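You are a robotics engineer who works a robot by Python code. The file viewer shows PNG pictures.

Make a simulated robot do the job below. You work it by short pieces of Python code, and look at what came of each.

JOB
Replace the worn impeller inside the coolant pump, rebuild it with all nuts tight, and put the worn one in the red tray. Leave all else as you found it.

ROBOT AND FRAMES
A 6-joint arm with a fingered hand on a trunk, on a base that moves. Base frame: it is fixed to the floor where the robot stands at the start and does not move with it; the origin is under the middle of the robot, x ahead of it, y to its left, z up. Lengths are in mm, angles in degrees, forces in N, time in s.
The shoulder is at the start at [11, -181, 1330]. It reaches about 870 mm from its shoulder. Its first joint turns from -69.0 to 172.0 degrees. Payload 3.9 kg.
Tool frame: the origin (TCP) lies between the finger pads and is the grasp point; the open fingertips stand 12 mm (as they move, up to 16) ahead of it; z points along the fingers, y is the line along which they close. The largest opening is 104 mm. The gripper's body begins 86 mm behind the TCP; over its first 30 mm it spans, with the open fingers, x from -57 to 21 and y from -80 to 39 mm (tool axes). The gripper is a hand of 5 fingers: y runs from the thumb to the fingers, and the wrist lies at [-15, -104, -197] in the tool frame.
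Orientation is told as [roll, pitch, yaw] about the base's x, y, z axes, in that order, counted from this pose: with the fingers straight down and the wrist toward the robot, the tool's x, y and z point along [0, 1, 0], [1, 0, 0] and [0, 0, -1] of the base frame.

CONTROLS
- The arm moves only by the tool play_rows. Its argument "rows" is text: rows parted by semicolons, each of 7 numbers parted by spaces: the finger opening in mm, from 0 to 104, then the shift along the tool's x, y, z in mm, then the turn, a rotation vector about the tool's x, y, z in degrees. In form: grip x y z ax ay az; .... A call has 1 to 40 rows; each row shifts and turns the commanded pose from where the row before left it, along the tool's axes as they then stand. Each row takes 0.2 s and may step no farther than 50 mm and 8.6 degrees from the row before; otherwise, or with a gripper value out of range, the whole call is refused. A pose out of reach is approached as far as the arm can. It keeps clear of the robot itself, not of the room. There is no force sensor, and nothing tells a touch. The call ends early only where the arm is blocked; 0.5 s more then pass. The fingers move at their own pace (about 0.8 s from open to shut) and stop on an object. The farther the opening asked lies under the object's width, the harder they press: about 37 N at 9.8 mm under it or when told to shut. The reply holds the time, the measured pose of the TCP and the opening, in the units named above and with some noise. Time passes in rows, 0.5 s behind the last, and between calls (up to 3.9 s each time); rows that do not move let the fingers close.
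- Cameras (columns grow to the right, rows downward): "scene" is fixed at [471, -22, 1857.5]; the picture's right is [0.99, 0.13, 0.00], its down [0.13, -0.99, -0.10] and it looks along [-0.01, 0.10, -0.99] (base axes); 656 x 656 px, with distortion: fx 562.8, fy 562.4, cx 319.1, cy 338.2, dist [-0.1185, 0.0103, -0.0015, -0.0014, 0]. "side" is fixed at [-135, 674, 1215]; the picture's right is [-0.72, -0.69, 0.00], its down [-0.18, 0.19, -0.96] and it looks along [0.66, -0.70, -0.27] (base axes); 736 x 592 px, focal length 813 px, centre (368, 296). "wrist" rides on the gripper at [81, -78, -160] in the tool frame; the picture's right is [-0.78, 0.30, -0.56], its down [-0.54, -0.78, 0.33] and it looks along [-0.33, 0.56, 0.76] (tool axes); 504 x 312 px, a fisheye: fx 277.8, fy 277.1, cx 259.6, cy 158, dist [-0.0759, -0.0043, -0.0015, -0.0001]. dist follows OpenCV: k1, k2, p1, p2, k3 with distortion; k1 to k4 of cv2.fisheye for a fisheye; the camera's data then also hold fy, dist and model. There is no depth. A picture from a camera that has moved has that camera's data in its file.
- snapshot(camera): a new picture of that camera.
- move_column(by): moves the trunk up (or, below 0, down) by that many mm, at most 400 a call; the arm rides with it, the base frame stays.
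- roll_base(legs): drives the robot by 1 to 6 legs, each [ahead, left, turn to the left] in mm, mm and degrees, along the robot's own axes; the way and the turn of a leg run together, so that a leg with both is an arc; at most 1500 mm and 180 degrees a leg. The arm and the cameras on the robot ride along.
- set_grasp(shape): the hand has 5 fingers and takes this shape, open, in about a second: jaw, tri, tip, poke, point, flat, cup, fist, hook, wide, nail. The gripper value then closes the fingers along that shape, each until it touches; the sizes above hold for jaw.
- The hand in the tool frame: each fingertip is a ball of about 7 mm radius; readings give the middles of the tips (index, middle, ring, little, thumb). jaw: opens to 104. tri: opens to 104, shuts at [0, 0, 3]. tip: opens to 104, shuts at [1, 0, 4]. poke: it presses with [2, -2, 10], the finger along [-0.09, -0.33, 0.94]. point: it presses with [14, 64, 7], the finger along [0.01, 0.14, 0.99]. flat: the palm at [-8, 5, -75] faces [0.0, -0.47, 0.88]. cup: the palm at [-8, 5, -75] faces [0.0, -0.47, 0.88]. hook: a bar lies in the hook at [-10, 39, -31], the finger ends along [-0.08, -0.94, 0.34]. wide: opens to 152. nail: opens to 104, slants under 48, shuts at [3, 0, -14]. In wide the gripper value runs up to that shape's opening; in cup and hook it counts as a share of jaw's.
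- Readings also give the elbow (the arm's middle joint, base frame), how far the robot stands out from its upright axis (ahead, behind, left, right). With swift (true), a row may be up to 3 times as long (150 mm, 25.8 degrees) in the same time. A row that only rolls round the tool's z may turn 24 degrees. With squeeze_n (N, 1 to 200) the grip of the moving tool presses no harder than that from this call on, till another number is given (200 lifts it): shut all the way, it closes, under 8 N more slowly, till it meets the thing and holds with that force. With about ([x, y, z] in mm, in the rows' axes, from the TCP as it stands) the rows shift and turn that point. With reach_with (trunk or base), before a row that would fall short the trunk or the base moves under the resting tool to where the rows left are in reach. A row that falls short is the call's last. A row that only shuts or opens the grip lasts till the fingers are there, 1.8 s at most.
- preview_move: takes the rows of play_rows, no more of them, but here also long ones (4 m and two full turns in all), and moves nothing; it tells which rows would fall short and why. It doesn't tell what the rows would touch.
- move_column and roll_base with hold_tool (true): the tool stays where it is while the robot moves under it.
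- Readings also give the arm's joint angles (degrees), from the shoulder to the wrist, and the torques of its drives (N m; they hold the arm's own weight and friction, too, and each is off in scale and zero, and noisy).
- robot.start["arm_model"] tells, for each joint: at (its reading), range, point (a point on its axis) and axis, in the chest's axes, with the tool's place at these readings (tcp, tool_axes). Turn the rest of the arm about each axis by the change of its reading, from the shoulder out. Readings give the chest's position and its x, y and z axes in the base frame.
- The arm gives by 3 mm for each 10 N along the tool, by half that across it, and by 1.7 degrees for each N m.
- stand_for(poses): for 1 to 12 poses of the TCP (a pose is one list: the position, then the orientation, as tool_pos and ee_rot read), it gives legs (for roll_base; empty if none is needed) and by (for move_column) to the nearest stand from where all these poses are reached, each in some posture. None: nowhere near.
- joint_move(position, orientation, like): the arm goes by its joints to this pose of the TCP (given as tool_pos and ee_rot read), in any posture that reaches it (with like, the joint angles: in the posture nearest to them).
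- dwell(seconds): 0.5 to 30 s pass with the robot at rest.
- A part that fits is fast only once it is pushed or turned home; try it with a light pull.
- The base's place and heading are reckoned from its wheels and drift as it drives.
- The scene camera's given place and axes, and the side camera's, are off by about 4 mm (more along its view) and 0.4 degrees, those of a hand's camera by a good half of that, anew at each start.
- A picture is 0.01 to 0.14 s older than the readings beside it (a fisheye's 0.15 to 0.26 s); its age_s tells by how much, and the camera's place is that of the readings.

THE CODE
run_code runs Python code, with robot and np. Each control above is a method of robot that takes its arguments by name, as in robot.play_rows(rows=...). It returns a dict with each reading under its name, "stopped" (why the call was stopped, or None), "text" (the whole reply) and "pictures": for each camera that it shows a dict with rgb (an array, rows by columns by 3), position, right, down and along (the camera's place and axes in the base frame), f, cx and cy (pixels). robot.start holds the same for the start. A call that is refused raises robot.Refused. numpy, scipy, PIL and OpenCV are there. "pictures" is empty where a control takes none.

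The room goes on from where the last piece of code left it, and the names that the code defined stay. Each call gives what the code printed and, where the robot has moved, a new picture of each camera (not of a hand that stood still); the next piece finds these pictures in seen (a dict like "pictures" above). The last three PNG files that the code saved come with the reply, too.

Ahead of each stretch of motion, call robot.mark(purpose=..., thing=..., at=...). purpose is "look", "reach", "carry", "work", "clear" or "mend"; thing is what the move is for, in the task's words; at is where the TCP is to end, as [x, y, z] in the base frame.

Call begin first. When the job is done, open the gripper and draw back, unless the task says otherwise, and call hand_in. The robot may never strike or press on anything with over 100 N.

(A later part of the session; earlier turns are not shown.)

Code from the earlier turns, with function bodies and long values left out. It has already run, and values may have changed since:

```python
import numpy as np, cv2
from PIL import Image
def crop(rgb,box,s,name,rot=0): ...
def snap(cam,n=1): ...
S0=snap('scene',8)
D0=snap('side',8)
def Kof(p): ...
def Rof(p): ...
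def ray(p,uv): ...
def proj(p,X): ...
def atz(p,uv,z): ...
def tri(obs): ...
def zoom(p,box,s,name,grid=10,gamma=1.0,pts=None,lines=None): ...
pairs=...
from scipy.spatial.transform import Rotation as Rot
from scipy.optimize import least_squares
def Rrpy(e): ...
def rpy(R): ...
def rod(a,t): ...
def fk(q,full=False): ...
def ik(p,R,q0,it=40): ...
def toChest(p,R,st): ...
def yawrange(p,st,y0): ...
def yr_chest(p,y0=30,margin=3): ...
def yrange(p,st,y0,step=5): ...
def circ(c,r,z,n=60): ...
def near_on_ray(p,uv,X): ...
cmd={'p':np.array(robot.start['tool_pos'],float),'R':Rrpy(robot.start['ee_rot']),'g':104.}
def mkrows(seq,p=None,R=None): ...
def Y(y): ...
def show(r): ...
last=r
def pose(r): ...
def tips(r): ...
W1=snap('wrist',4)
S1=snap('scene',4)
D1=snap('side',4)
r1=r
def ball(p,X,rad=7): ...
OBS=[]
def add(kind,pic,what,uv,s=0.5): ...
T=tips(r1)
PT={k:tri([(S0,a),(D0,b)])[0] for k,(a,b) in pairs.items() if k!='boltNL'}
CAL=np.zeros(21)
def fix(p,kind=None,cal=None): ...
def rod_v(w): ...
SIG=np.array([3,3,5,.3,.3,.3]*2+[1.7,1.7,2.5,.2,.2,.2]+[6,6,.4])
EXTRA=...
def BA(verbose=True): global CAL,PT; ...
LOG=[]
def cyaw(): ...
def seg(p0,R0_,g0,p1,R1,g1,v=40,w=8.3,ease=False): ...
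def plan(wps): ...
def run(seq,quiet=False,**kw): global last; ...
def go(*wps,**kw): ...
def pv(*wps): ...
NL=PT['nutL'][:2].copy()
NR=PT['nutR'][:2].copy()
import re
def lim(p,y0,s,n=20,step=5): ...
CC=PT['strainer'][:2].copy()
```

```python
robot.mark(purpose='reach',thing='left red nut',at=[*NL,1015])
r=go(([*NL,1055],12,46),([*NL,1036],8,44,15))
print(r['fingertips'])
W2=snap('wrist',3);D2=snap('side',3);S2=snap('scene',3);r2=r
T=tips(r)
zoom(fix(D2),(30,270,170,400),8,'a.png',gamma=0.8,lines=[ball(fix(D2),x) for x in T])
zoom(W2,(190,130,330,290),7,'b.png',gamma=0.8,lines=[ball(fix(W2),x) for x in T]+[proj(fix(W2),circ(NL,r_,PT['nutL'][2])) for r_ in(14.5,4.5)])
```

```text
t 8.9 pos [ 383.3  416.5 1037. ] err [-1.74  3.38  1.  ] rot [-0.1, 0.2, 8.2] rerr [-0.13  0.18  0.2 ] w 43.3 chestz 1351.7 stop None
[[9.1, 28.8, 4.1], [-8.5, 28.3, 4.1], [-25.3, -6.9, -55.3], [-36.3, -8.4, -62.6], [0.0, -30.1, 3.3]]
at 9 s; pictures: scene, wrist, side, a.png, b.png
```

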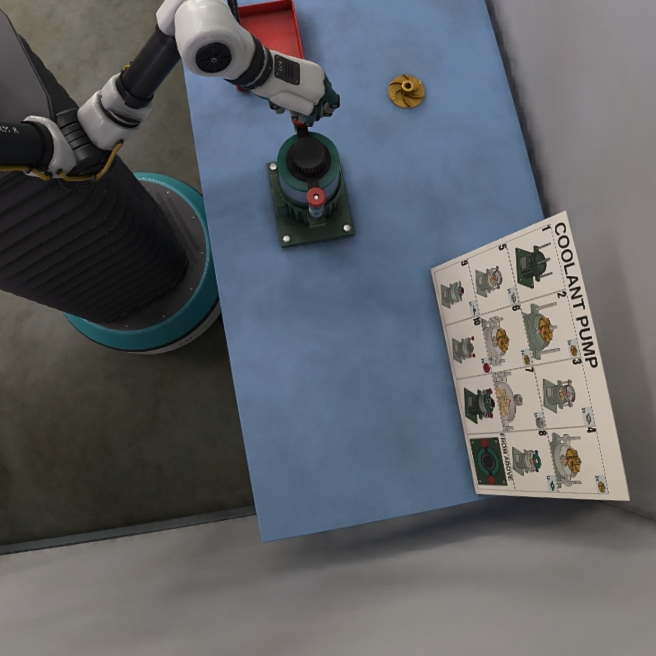

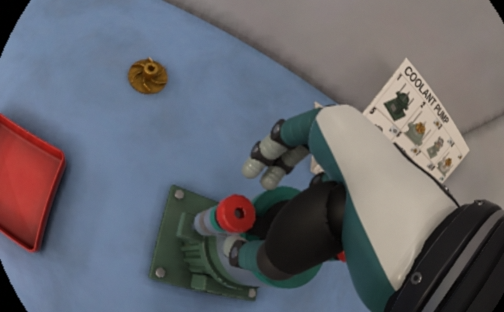

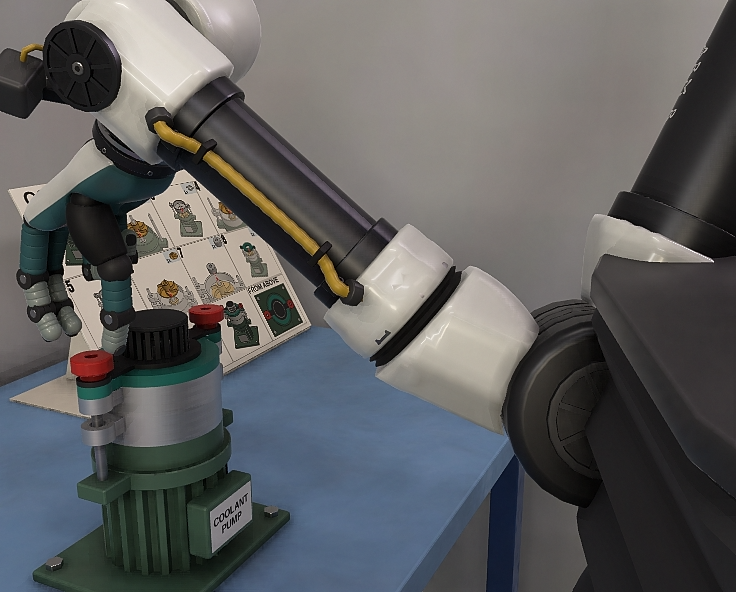

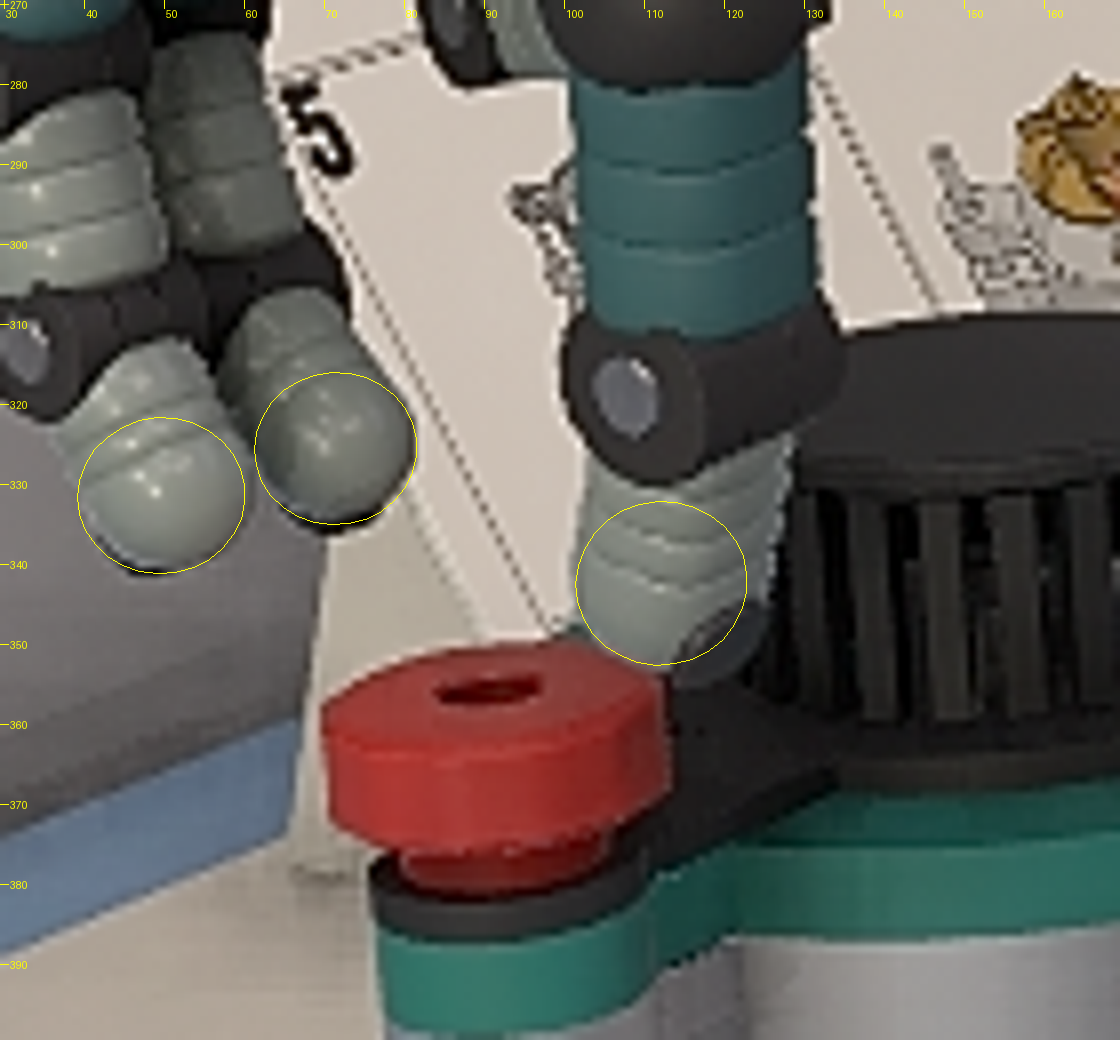

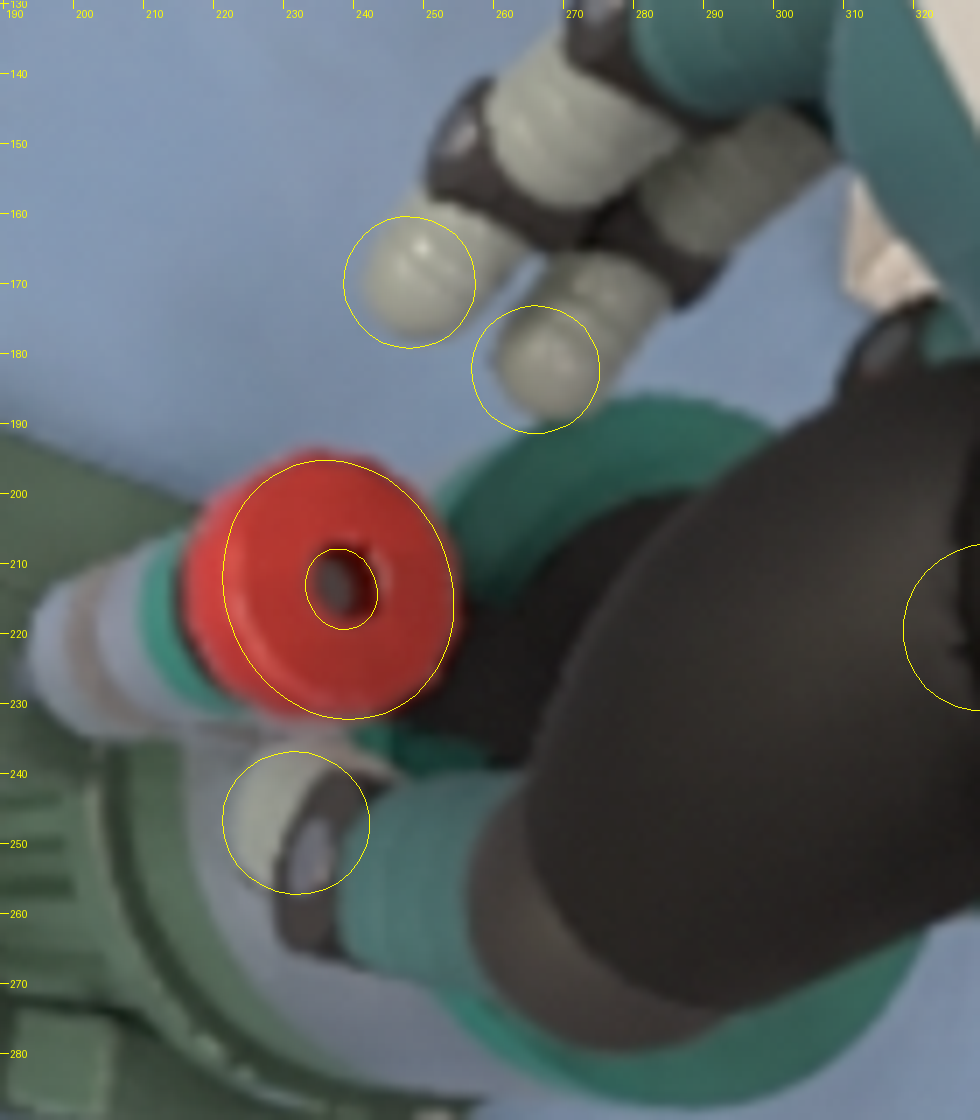

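```python
def rel(W,r):
    p,R=pose(r); return R.T@(W['position']-p), Rof(W)@R
print(rel(robot.start['pictures']['wrist'],robot.start)); print(rel(W1,r1)); print(rel(W2,r2)); print(rel(r2['pictures']['wrist'],r2))
print([robot.snapshot(camera='wrist')['pictures']['wrist']['position'] for i in range(3)], seen['wrist']['position'], r2['pictures']['wrist']['position'])
print(r2['text'])
zoom(W2,(120,40,270,312),5,'a.png',gamma=0.8,pts=proj(fix(W2),[PT[k] for k in('boltNL','boltFL','boltNR','hubN','nutL')]))
```

```text
(array([  80.65,  -75.66, -159.19]), array([[-0.77,  0.3 , -0.56],
       [-0.54, -0.78,  0.33],
       [-0.33,  0.55,  0.76]]))
(array([  81.56,  -77.07, -161.56]), array([[-0.78,  0.3 , -0.56],
       [-0.54, -0.78,  0.33],
       [-0.33,  0.55,  0.76]]))
(array([  80.42,  -76.83, -161.97]), array([[-0.78,  0.3 , -0.56],
       [-0.54, -0.78,  0.33],
       [-0.33,  0.56,  0.76]]))
Traceback (most recent call last):
  File "code14", line 4, in <module>
    print(rel(robot.start['pictures']['wrist'],robot.start)); print(rel(W1,r1)); print(rel(W2,r2)); print(rel(r2['pictures']['wrist'],r2))
                                                                                                              ~~~~~~~~~~~~~~^^^^^^^^^
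KeyError: 'wrist'
at 9 s; pictures: none, as the robot has not moved
```

```python
print([robot.snapshot(camera='wrist')['pictures']['wrist']['position'] for i in range(3)], seen['wrist']['position'])
print(r2['text'])
def fkw(r):
    p,R=fk(np.array(r['joint angles'])); A=np.array(r['chest axes']).T
    return np.array(r['chest position'])+A@p, rpy(A@R)
for rr in (robot.start,r1,r2): print(fkw(rr),rr['tool_pos'],rr['ee_rot'])
zoom(W2,(120,40,270,312),4,'a.png',gamma=0.8,pts=proj(fix(W2),[PT[k] for k in('boltNL','boltFL','boltNR','hubN','nutL')]))
```

```text
[array([ 296.3,  485.5, 1199.1]), array([ 296.3,  485.5, 1199.1]), array([ 296.3,  485.5, 1199.1])] [ 296.3  485.5 1199.1]
time: 8.9
tool_pos: [383.3, 416.5, 1037.0]
ee_rot: [-0.1, 0.2, 8.2]
width: 43.3
shape: tri
fingertips: [[9.1, 28.8, 4.1], [-8.5, 28.3, 4.1], [-25.3, -6.9, -55.3], [-36.3, -8.4, -62.6], [0.0, -30.1, 3.3]]
joint angles: [17.3, -8.8, 0.0, 113.9, -26.2, -96.4, 18.7]
joint torques: [12.11, -1.59, 0.37, 5.74, -0.88, 0.61, 0.0]
elbow: [53.8, 300.8, 1047.7]
joints allow a turn about the tool's z of: [0.0, -110.0]
trunk travel left (down, up): [-455.0, 2.0]
robot x, y, heading: [-135.4, 319.2, 38.1]
stands out: [523.0, 295.0, 289.0, 311.0]
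chest position: [-155.2, 301.4, 1351.7]
chest axes: [[0.7863, 0.6179, -0.0008], [-0.6179, 0.7863, 0.0018], [0.0017, -0.0009, 1.0]]
(array([ 373.27, -281.53, 1068.6 ]), array([-0.1 , -0.01,  0.06])) [371.6, -284.0, 1066.7] [0.1, -0.1, -0.1]
(array([ 331.35,  330.91, 1092.28]), array([-0.  , -0.08, 38.2 ])) [335.1, 326.5, 1089.4] [0.1, 0.0, 38.1]
(array([ 382.94,  419.19, 1040.17]), array([-0.3 ,  0.02,  8.33])) [383.3, 416.5, 1037.0] [-0.1, 0.2, 8.2]
at 9 s; pictures: a.png
```

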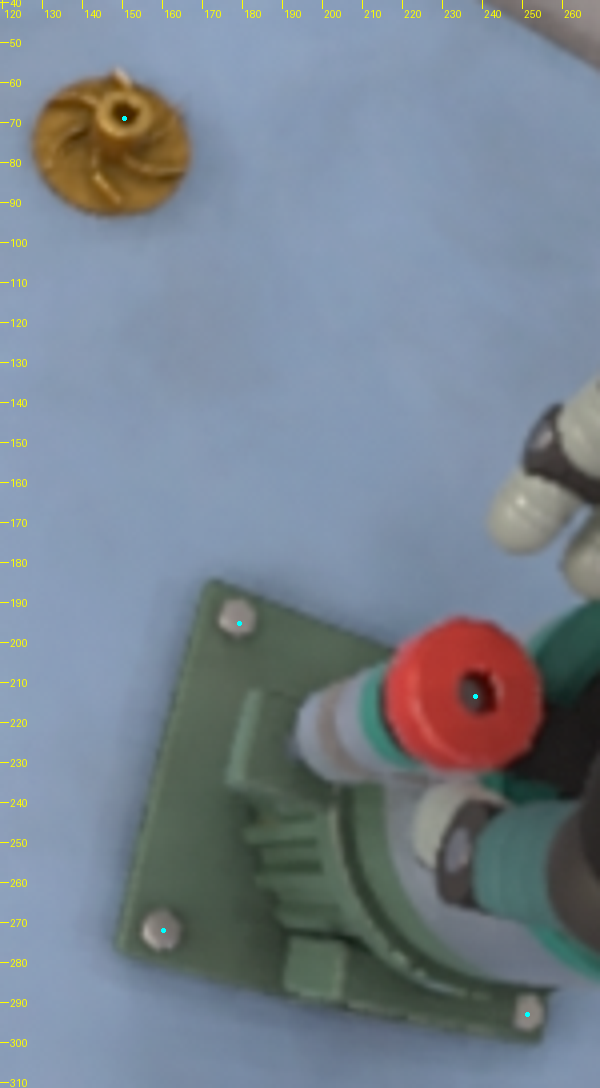

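```python
for k,uv,s in [('nutL',(238.6,212.6),.4),('boltFL',(178.7,193.7),.5),('boltNL',(159.6,271.8),.5),('boltNR',(251.4,292.6),.7),('hubN',(150.6,67.7),.5)]: add('wrist',W2,k,uv,s)
T=tips(r2)
add('side',D2,T[0],(49.3,330.9),.8);add('side',D2,T[1],(71.1,325.4),.8);add('side',D2,T[4],(111.9,342.8),.8)
add('wrist',W2,T[0],(249.5,169),1.);add('wrist',W2,T[1],(268.2,181),1.);add('wrist',W2,T[4],(232,245),1.2)
BA()
NL=PT['nutL'][:2].copy();NR=PT['nutR'][:2].copy();CC=PT['strainer'][:2].copy();ZN=PT['nutL'][2]
def sync(r=None):
    cmd['p']=np.array((r or last)['tool_pos'],float)
sync()
pv(([*NL,ZN-1.3],9,44,10))
```

```text
cal [ 1.23  1.27  7.05 -0.19 -0.2   0.04  1.22  1.53 -1.63  0.01  0.05  0.13  1.3   3.01  3.12  0.13 -0.29  0.02 -0.77 -4.21  0.37] cost 23.090113610418904 66
nutL [ 385.39  412.96 1015.87] [0.48 0.34 0.42]
nutR [ 428.81  283.76 1015.8 ] [0.75 0.65 0.44]
strainer [ 407.09  348.18 1024.99] [0.53 0.44 0.46]
boltNR [376.18 261.56 833.68] [0.71 0.67 0.92]
baseNR [368.42 246.5  827.54] [1.53 1.37 1.78]
tableNR [ 411.   -293.14  818.83] [3.1  3.29 2.65]
boardTL [ 796.03  291.48 1083.21] [2.45 2.14 1.83]
boardTR [ 929.01 -109.49 1082.2 ] [3.64 3.33 2.92]
boardBR [ 786.79 -158.33  820.44] [3.38 3.28 2.96]
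boltNL [330.   398.51 833.67] [0.69 0.62 0.94]
boltFL [437.96 434.38 833.69] [0.8  0.56 0.93]
boltFR [484.46 297.79 833.68] [0.91 0.9  0.94]
hubN [565.2  599.57 841.69] [1.71 1.48 2.64]
res 23 wrist strainer [ 0.82 -1.63]
res 45 wrist [ 412.51  412.11 1032.82] [-1.95  0.54]
3 every row is in reach
at 9 s; pictures: scene, wrist, side
```

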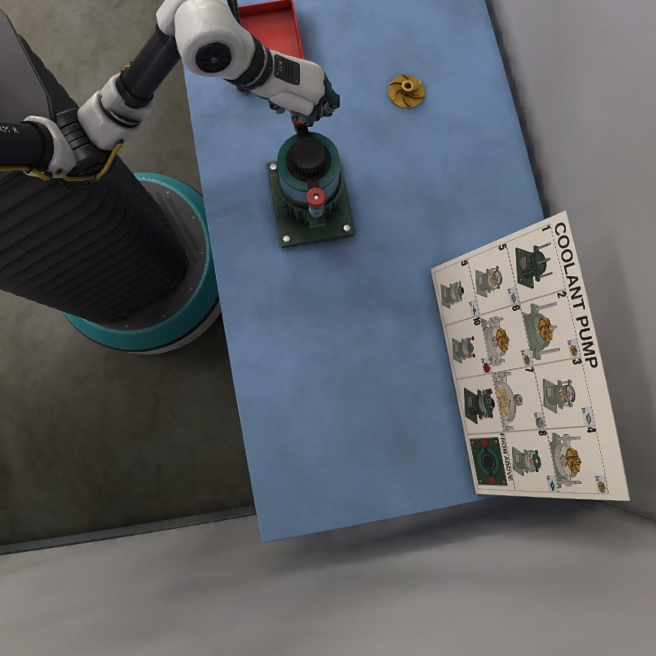

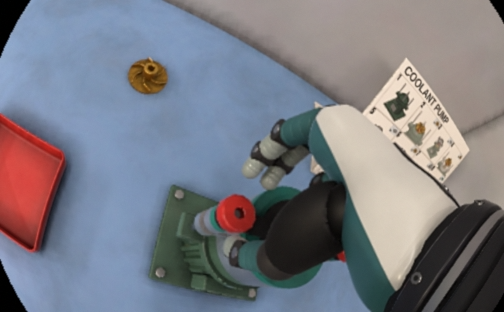

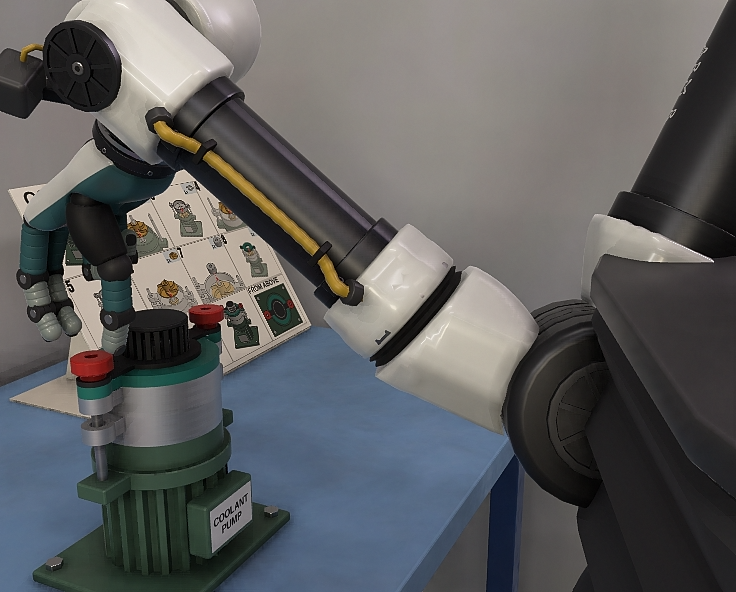

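```python
CAMP=np.array([81,-77,-161.8])
def campose():
    W=robot.snapshot(camera='wrist')['pictures']['wrist']; 
    R=Rof(W).T@CAMR; u,_,vt=np.linalg.svd(R);R=u@vt
    return W['position']-R@CAMP,R,W
CAMR=(rel(W1,r1)[1]+rel(W2,r2)[1])/2
r=go(([*NL,ZN+10],9,42,12),([*NL,ZN-1.0],9,42,8)); print(campose()[0],rpy(campose()[1]))
r=go((None,None,10),squeeze_n=35); print(r['fingertips'],r['joint torques']); p,R,W=campose(); print(p,rpy(R))
D=snap('side',2)
a=zoom(D,(30,290,150,400),6,None,gamma=0.8);b=zoom(W,(200,150,310,260),6,None,gamma=0.8)
def cat(ims,name):
    w=sum(i.width for i in ims);h=max(i.height for i in ims);o=Image.new('RGB',(w,h));x=0
    for i in ims:o.paste(i,(x,0));x+=i.width
    o.save(name)
cat([a,b],'a.png')
```

```text
t 9.9 pos [ 384.5  412.2 1016.2] err [-0.89 -0.76  1.33] rot [-0.1, 0.2, 8.7] rerr [-0.13  0.18 -0.3 ] w 42.7 chestz 1351.7 stop None
[ 384.74  411.48 1015.05] [-0.06  0.17  8.72]
t 11.0 pos [ 383.6  413.  1014. ] err [-1.79  0.04 -0.87] rot [-0.1, 0.3, 8.7] rerr [-0.14  0.28 -0.3 ] w 22.4 chestz 1350.9 stop None
[[7.8, 18.8, 2.6], [-9.2, 17.1, 2.6], [-24.8, -6.8, -59.5], [-36.2, -8.0, -66.2], [-0.1, -18.7, 1.4]] [13.2, -0.34, 0.2, 7.06, -1.21, 1.33, 0.07]
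[ 383.37  413.1  1012.85] [-0.06  0.32  8.84]
at 11 s; pictures: scene, wrist, side, a.png
```

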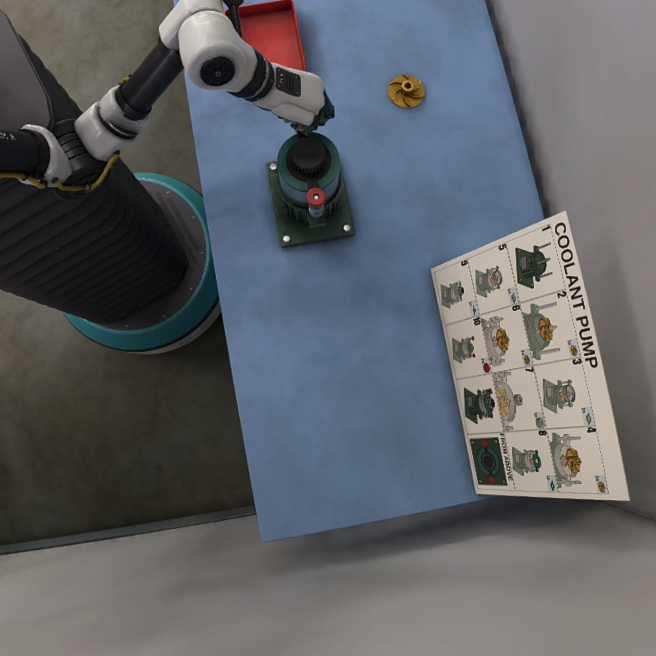

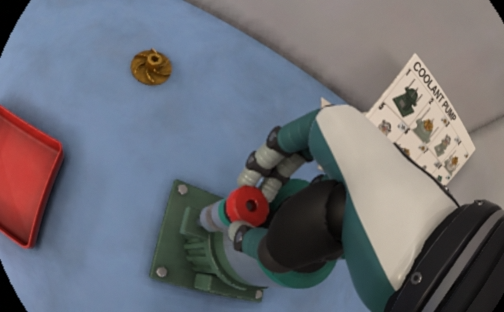

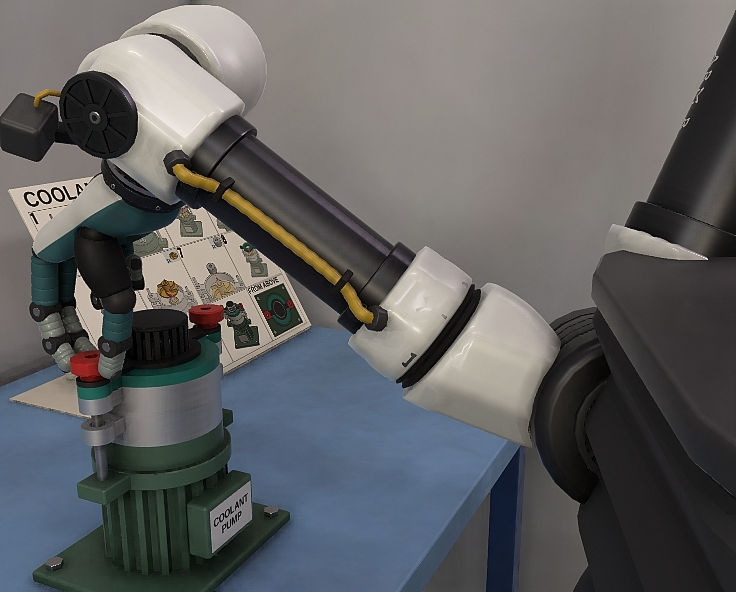

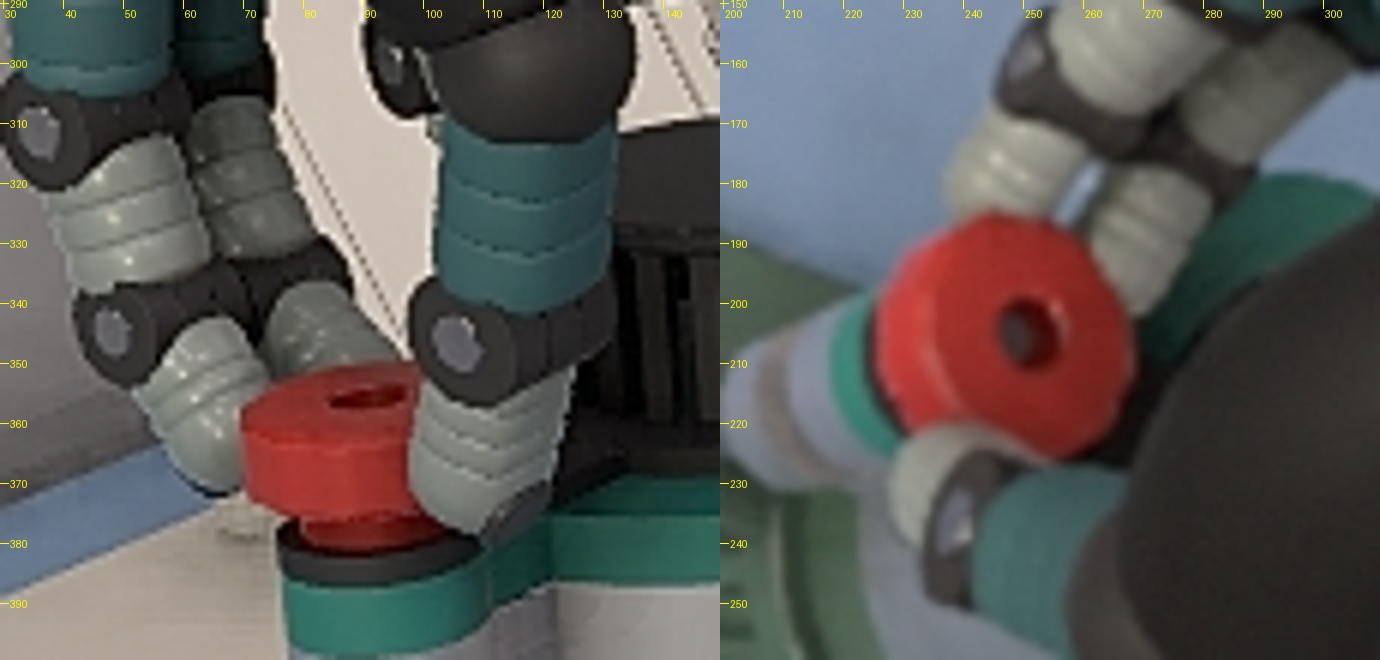

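```python
def centre(r):
    F=np.array(r['fingertips'])[[0,1,4]]; A=2*(F[1:,:2]-F[0,:2]); b=(F[1:,:2]**2).sum(1)-(F[0,:2]**2).sum()
    c=np.linalg.solve(A,b); p,R=pose(r); return c,np.linalg.norm(F[0,:2]-c),p+R@np.r_[c,F[:,2].mean()]
print(centre(r))
robot.mark(purpose='work',thing='left red nut',at=[*NL,1015])
r=go((None,122,None,None,14.2)); print(r['fingertips'],r['joint torques'],centre(r)); p,R,W=campose(); print(p,rpy(R))
D=snap('side',2)
cat([zoom(D,(50,290,170,400),6,None,gamma=0.8),zoom(W,(200,150,310,260),6,None,gamma=0.8)],'a.png')
```

```text
(array([1.03, 0.64]), np.float64(19.376964915221738), array([ 384.07,  414.11, 1011.79]))
t 13.1 pos [ 385.7  411.7 1014.6] err [ 0.31 -1.26 -0.27] rot [0.2, 0.1, 122.3] rerr [-0.19  0.12  0.3 ] w 21.9 chestz 1351.1 stop None
[[8.8, 18.1, 2.6], [-10.5, 17.2, 1.8], [-24.9, -4.6, -65.6], [-37.1, -5.7, -71.1], [-1.3, -18.2, 1.9]] [14.56, 3.22, 0.36, 6.2, 0.93, 0.55, 0.04] (array([-0.07,  1.01]), np.float64(19.25310156417925), array([ 385.22,  412.59, 1012.5 ]))
[ 387.66  411.12 1012.26] [  0.19   0.13 122.19]
at 13 s; pictures: scene, wrist, side, a.png
```

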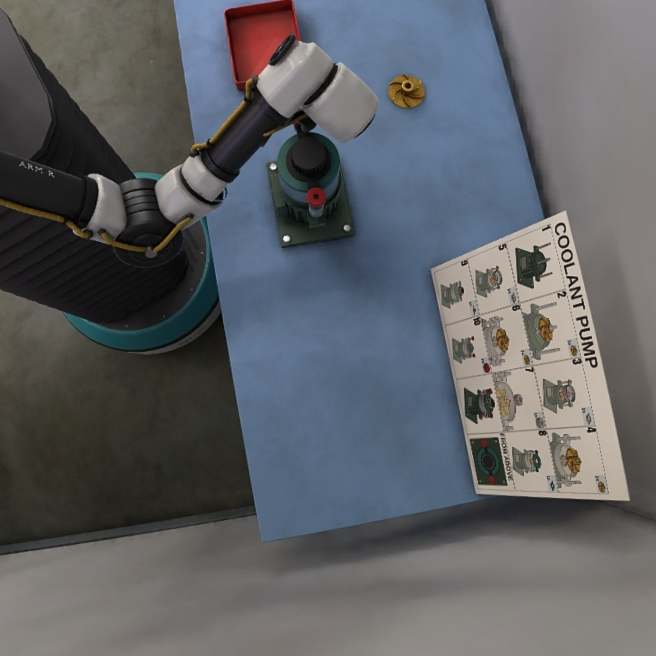

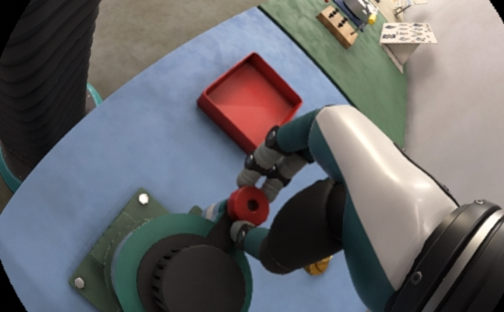

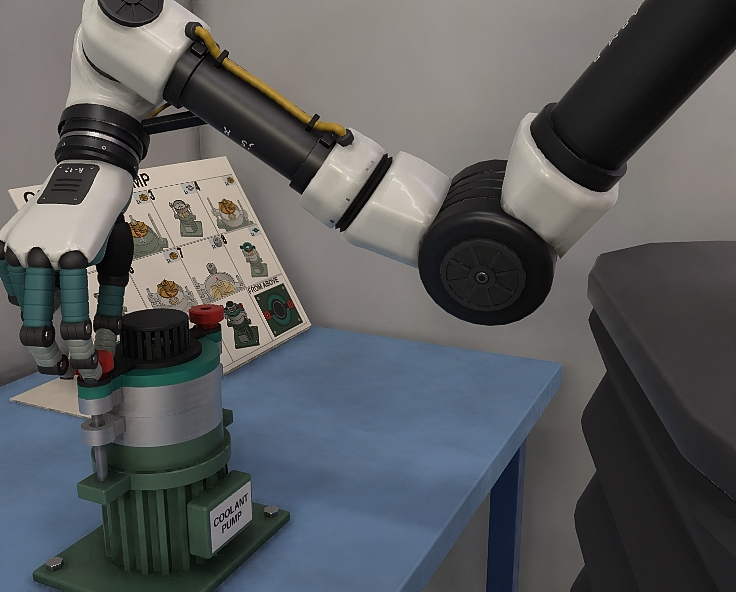

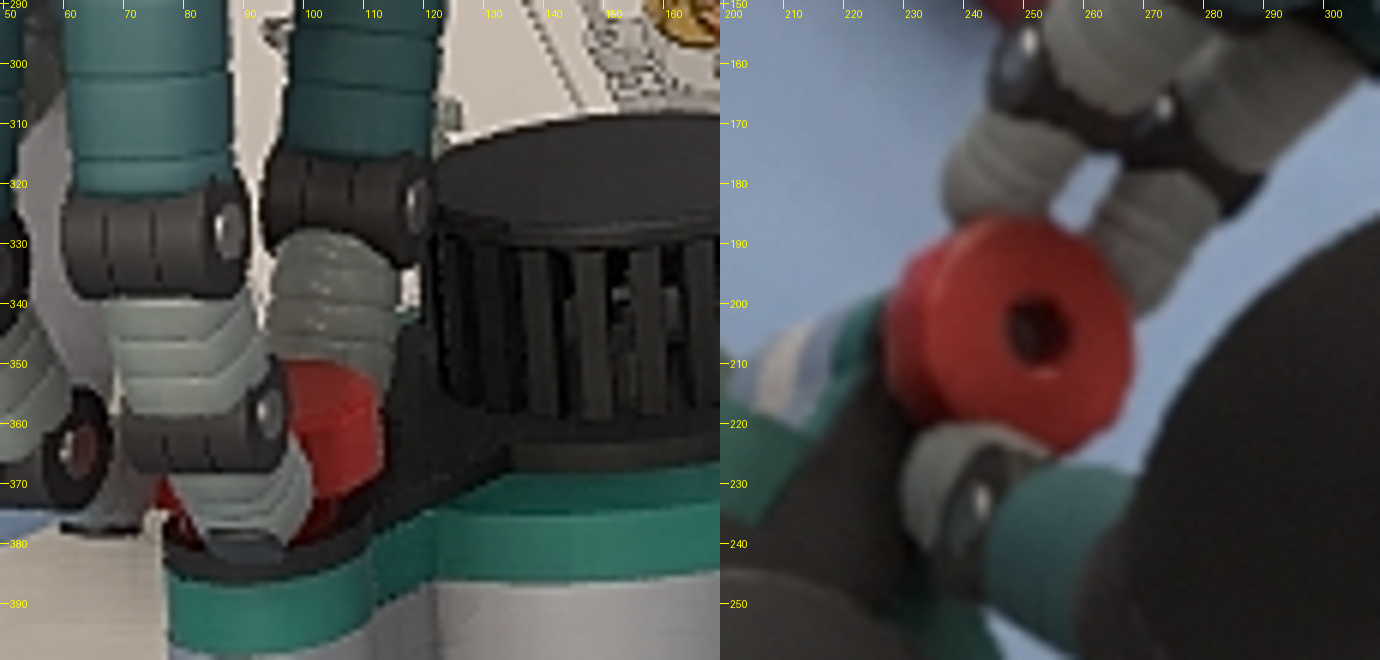

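```python
r=go((None,None,37),(None,9,None,None,19),(None,None,10)); print(centre(r)); p,R,W=campose(); print(p)
D=snap('side',4)
def redtop(D,u0,u1,v0,v1):
    a=D['rgb'][v0:v1,u0:u1].astype(float); m=np.clip((a[...,0]-(a[...,1]+a[...,2])/2-20)/70,0,1)
    return m
def edge_top(D,us,v0,v1):
    out=[]
    for u in us:
        a=D['rgb'][v0:v1,u].astype(float); g=a[:,1]; hi=g[:2].mean(); lo=g[-2:].mean()
        out.append(v0-0.5+np.clip((g-lo)/(hi-lo),0,1).sum())
    return np.array(out)
cat([zoom(D0,(60,335,125,400),10,None,gamma=0.8),zoom(D,(60,335,125,400),10,None,gamma=0.8)],'a.png')
```

```text
t 16.7 pos [ 382.9  412.8 1014.3] err [-2.49 -0.16 -0.57] rot [0.0, 0.2, 9.0] rerr [-0.03  0.2   0.  ] w 21.4 chestz 1350.7 stop None
(array([0.57, 1.3 ]), np.float64(18.706696751738495), array([ 384.09,  413.57, 1011.66]))
[ 382.05  413.16 1013.5 ]
at 17 s; pictures: scene, wrist, side, a.png
```

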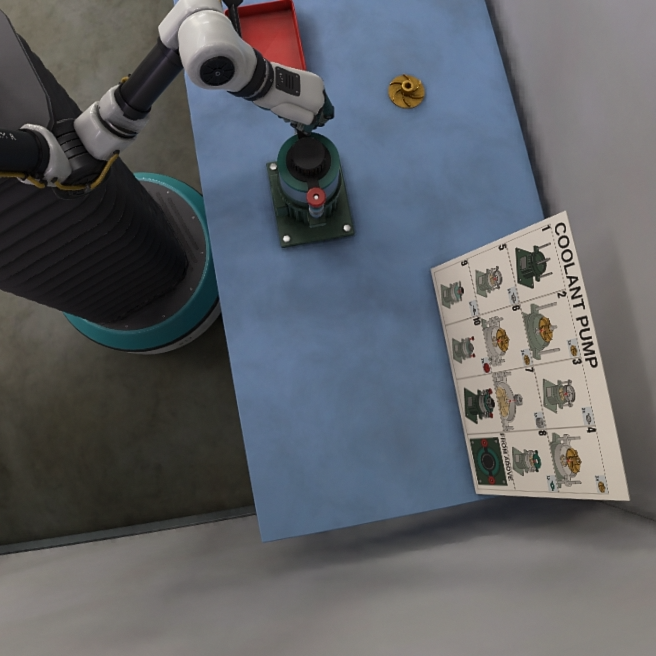

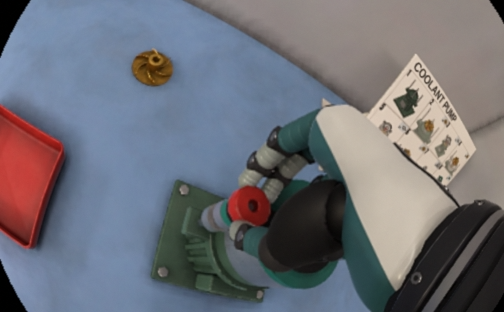

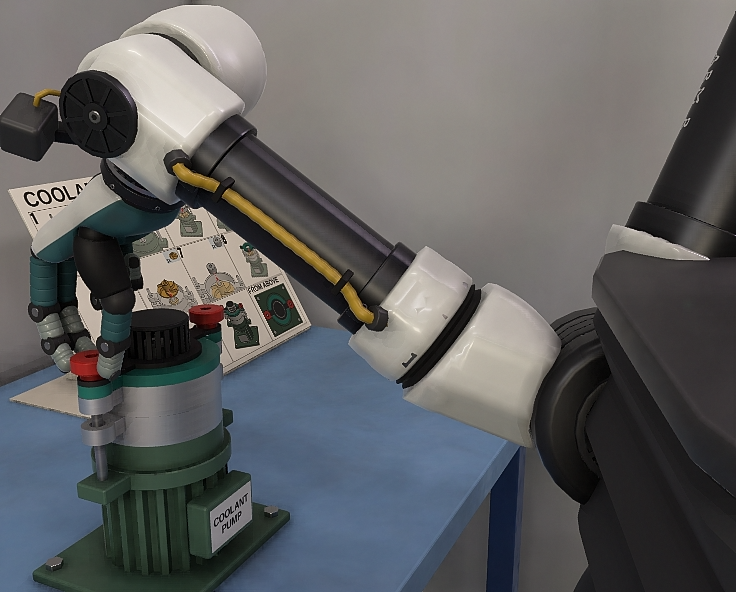

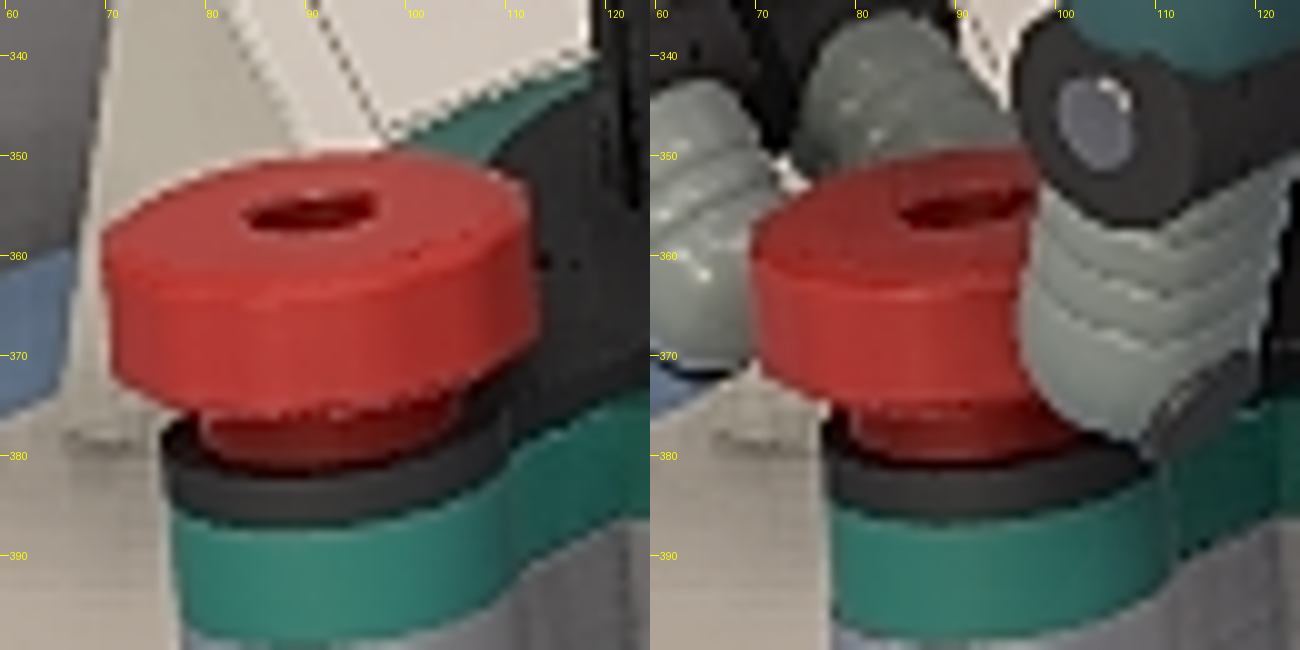

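```python
CAMP=np.array([81,-77.5,-160.5])
def redrows(D,u0,u1,v0=325,v1=385):
    m=redtop(D,u0,u1,v0,v1).mean(1); i=np.argmax(m>0.35); 
    return round(v0+i-1+(0.35-m[i-1])/(m[i]-m[i-1]+1e-9),2)
def turn(y1,dz,w=16):
    y0=cyaw(); s=np.sign(y1-y0)
    return [(cmd['p']+[0,0,dz],y0+8*s,None),(None,y1,None,None,w)]
def stat(tag,cols):
    p,R,W=campose(); D=snap('side',1); c=centre(last)
    print(tag,'cmdz %.2f z %.1f camz %.1f tipz %.1f'%(cmd['p'][2],last['tool_pos'][2],p[2],c[2][2]),'xy',c[2][:2],'w',last['width'],'red',redrows(D,*cols) if cols else '','tau',last['joint torques'][1:]); return D,W
print(redrows(D0,102,108))
tot=113; ims=[]
for i in range(3):
    if i: go((None,None,37),(None,9,None,None,19),(None,None,10),quiet=True)
    go(*turn(123,0.5),quiet=True); tot+=114
    D,W=stat(tot,(102,108)); ims.append(zoom(D,(60,335,125,400),7,None,gamma=0.8))
    if last['tool_pos'][2]-cmd['p'][2]>1.0: break
cat(ims,'a.png')
```

```text
350.59
227 cmdz 1015.37 z 1016.4 camz 1015.3 tipz 1013.7 xy [385.67 413.82] w 20.9 red 350.39 tau [3.28, 0.33, 7.07, 1.24, 0.81, 0.09]
at 19 s; pictures: scene, wrist, side, a.png
```

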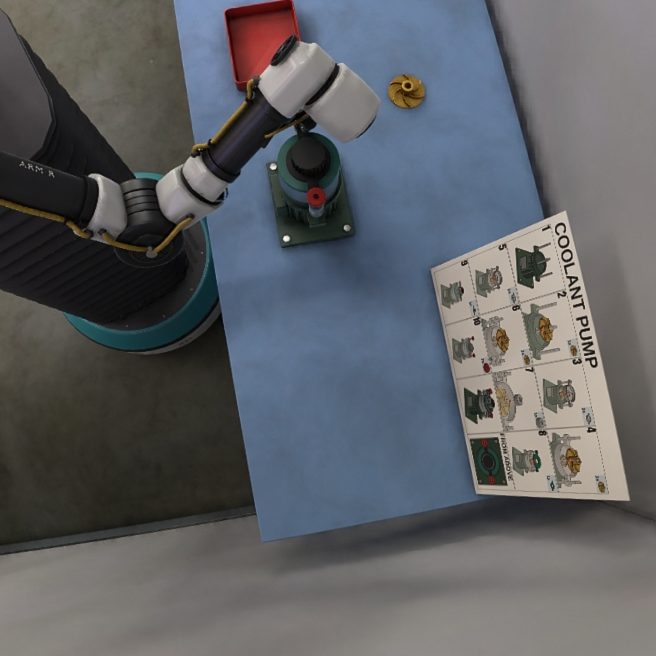

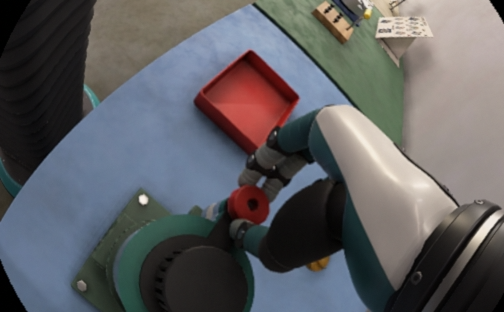

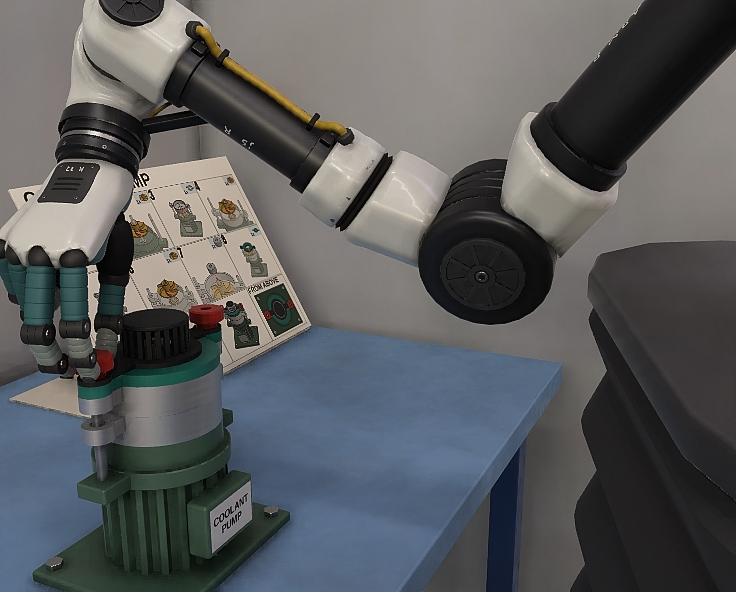

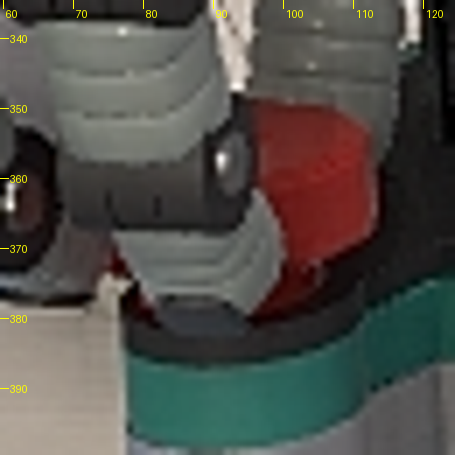

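```python
def redrows(D,u0,u1,v0=325,v1=385):
    a=D['rgb'][v0:v1,u0:u1].astype(float); m=(a[...,0]-(a[...,1]+a[...,2])/2).mean(1)
    i=np.argmax(m>25); hi=m[i+2:i+4].mean(); lo=m[i-4:i-2].mean()
    return round(v0+i+2-0.5-np.clip((m[i-2:i+2]-lo)/(hi-lo),0,1).sum(),2)
print(redrows(D0,102,108),redrows(D,102,108),redrows(D0,80,88))
go((None,None,37),(None,9,None,None,19),(None,None,10),quiet=True)
Da,W=stat('grip',(80,88))
go(*turn(123,0.5),quiet=True); tot+=114
D,W=stat(tot,(102,108))
cat([zoom(x,(60,335,125,400),7,None,gamma=0.8) for x in (D0,Da,D)],'a.png')
```

```text
350.64 349.73 350.77
grip cmdz 1015.37 z 1015.4 camz 1016.1 tipz 1012.3 xy [387.54 412.75] w 16.6 red 349.97 tau [-1.93, 0.27, 6.52, -0.34, 1.2, 0.18]
341 cmdz 1015.87 z 1017.7 camz 1015.7 tipz 1014.8 xy [385.13 410.68] w 17.0 red 348.96 tau [4.65, 0.19, 6.41, 0.97, -1.08, 0.32]
at 25 s; pictures: scene, wrist, side, a.png
```

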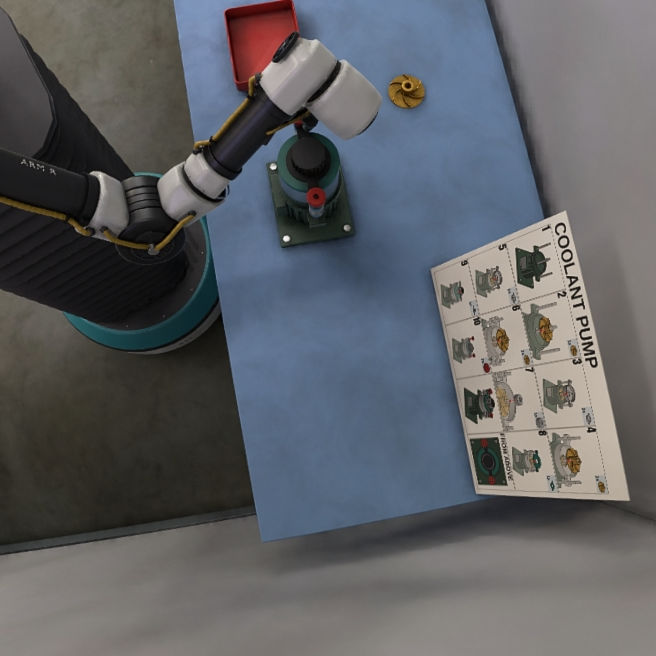

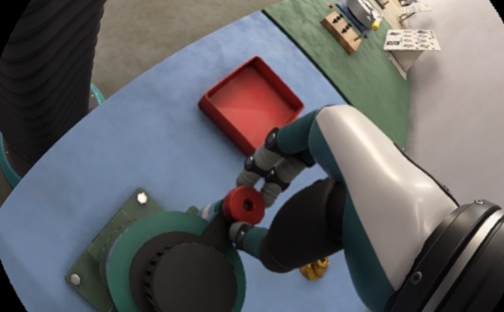

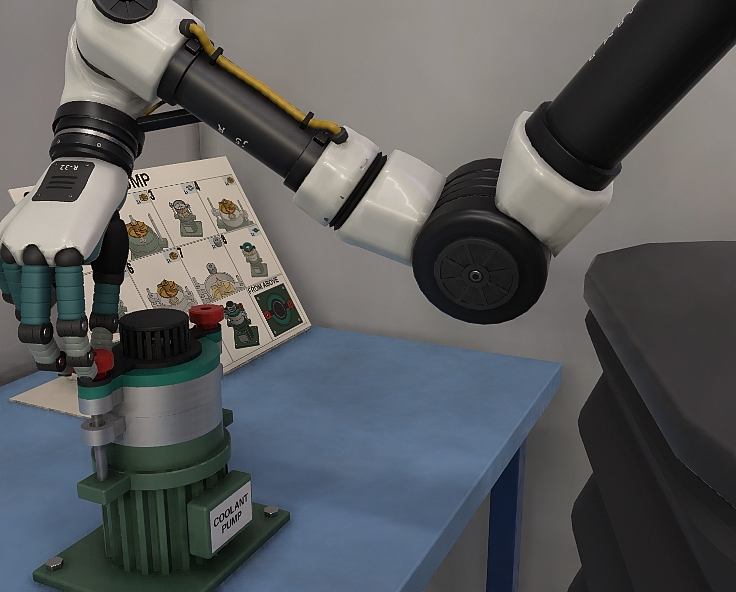

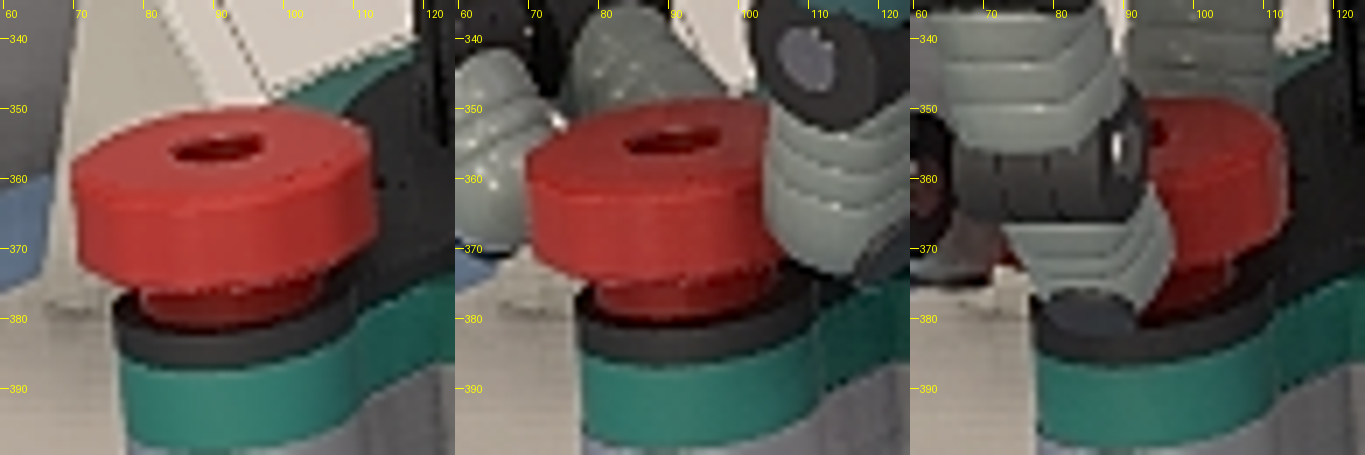

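```python
go((None,None,37),(None,9,None,None,16.5))
p,R,W=campose(); print(p,rpy(R),last['fingertips'])
D=snap('side',2); T=tips(last)
cat([zoom(D,(30,310,150,400),6,None,gamma=0.8,lines=[ball(fix(D),x) for x in T]),zoom(W,(200,150,310,260),6,None,gamma=0.8,lines=[proj(fix(W),circ(NL,r_,ZN+1.2)) for r_ in(14.2,4.5)])],'a.png')
```

```text
t 27.9 pos [ 385.6  414.2 1018.1] err [0.21 1.24 2.23] rot [-0.3, 0.0, 9.0] rerr [-0.3  -0.05 -0.  ] w 38.3 chestz 1350.6 stop None
[ 384.76  414.41 1016.74] [-0.24 -0.07  8.95] [[8.0, 25.9, 4.4], [-8.7, 25.3, 4.2], [-25.6, -6.9, -56.5], [-36.4, -8.2, -61.6], [0.2, -27.0, 2.7]]
at 28 s; pictures: scene, wrist, side, a.png
```

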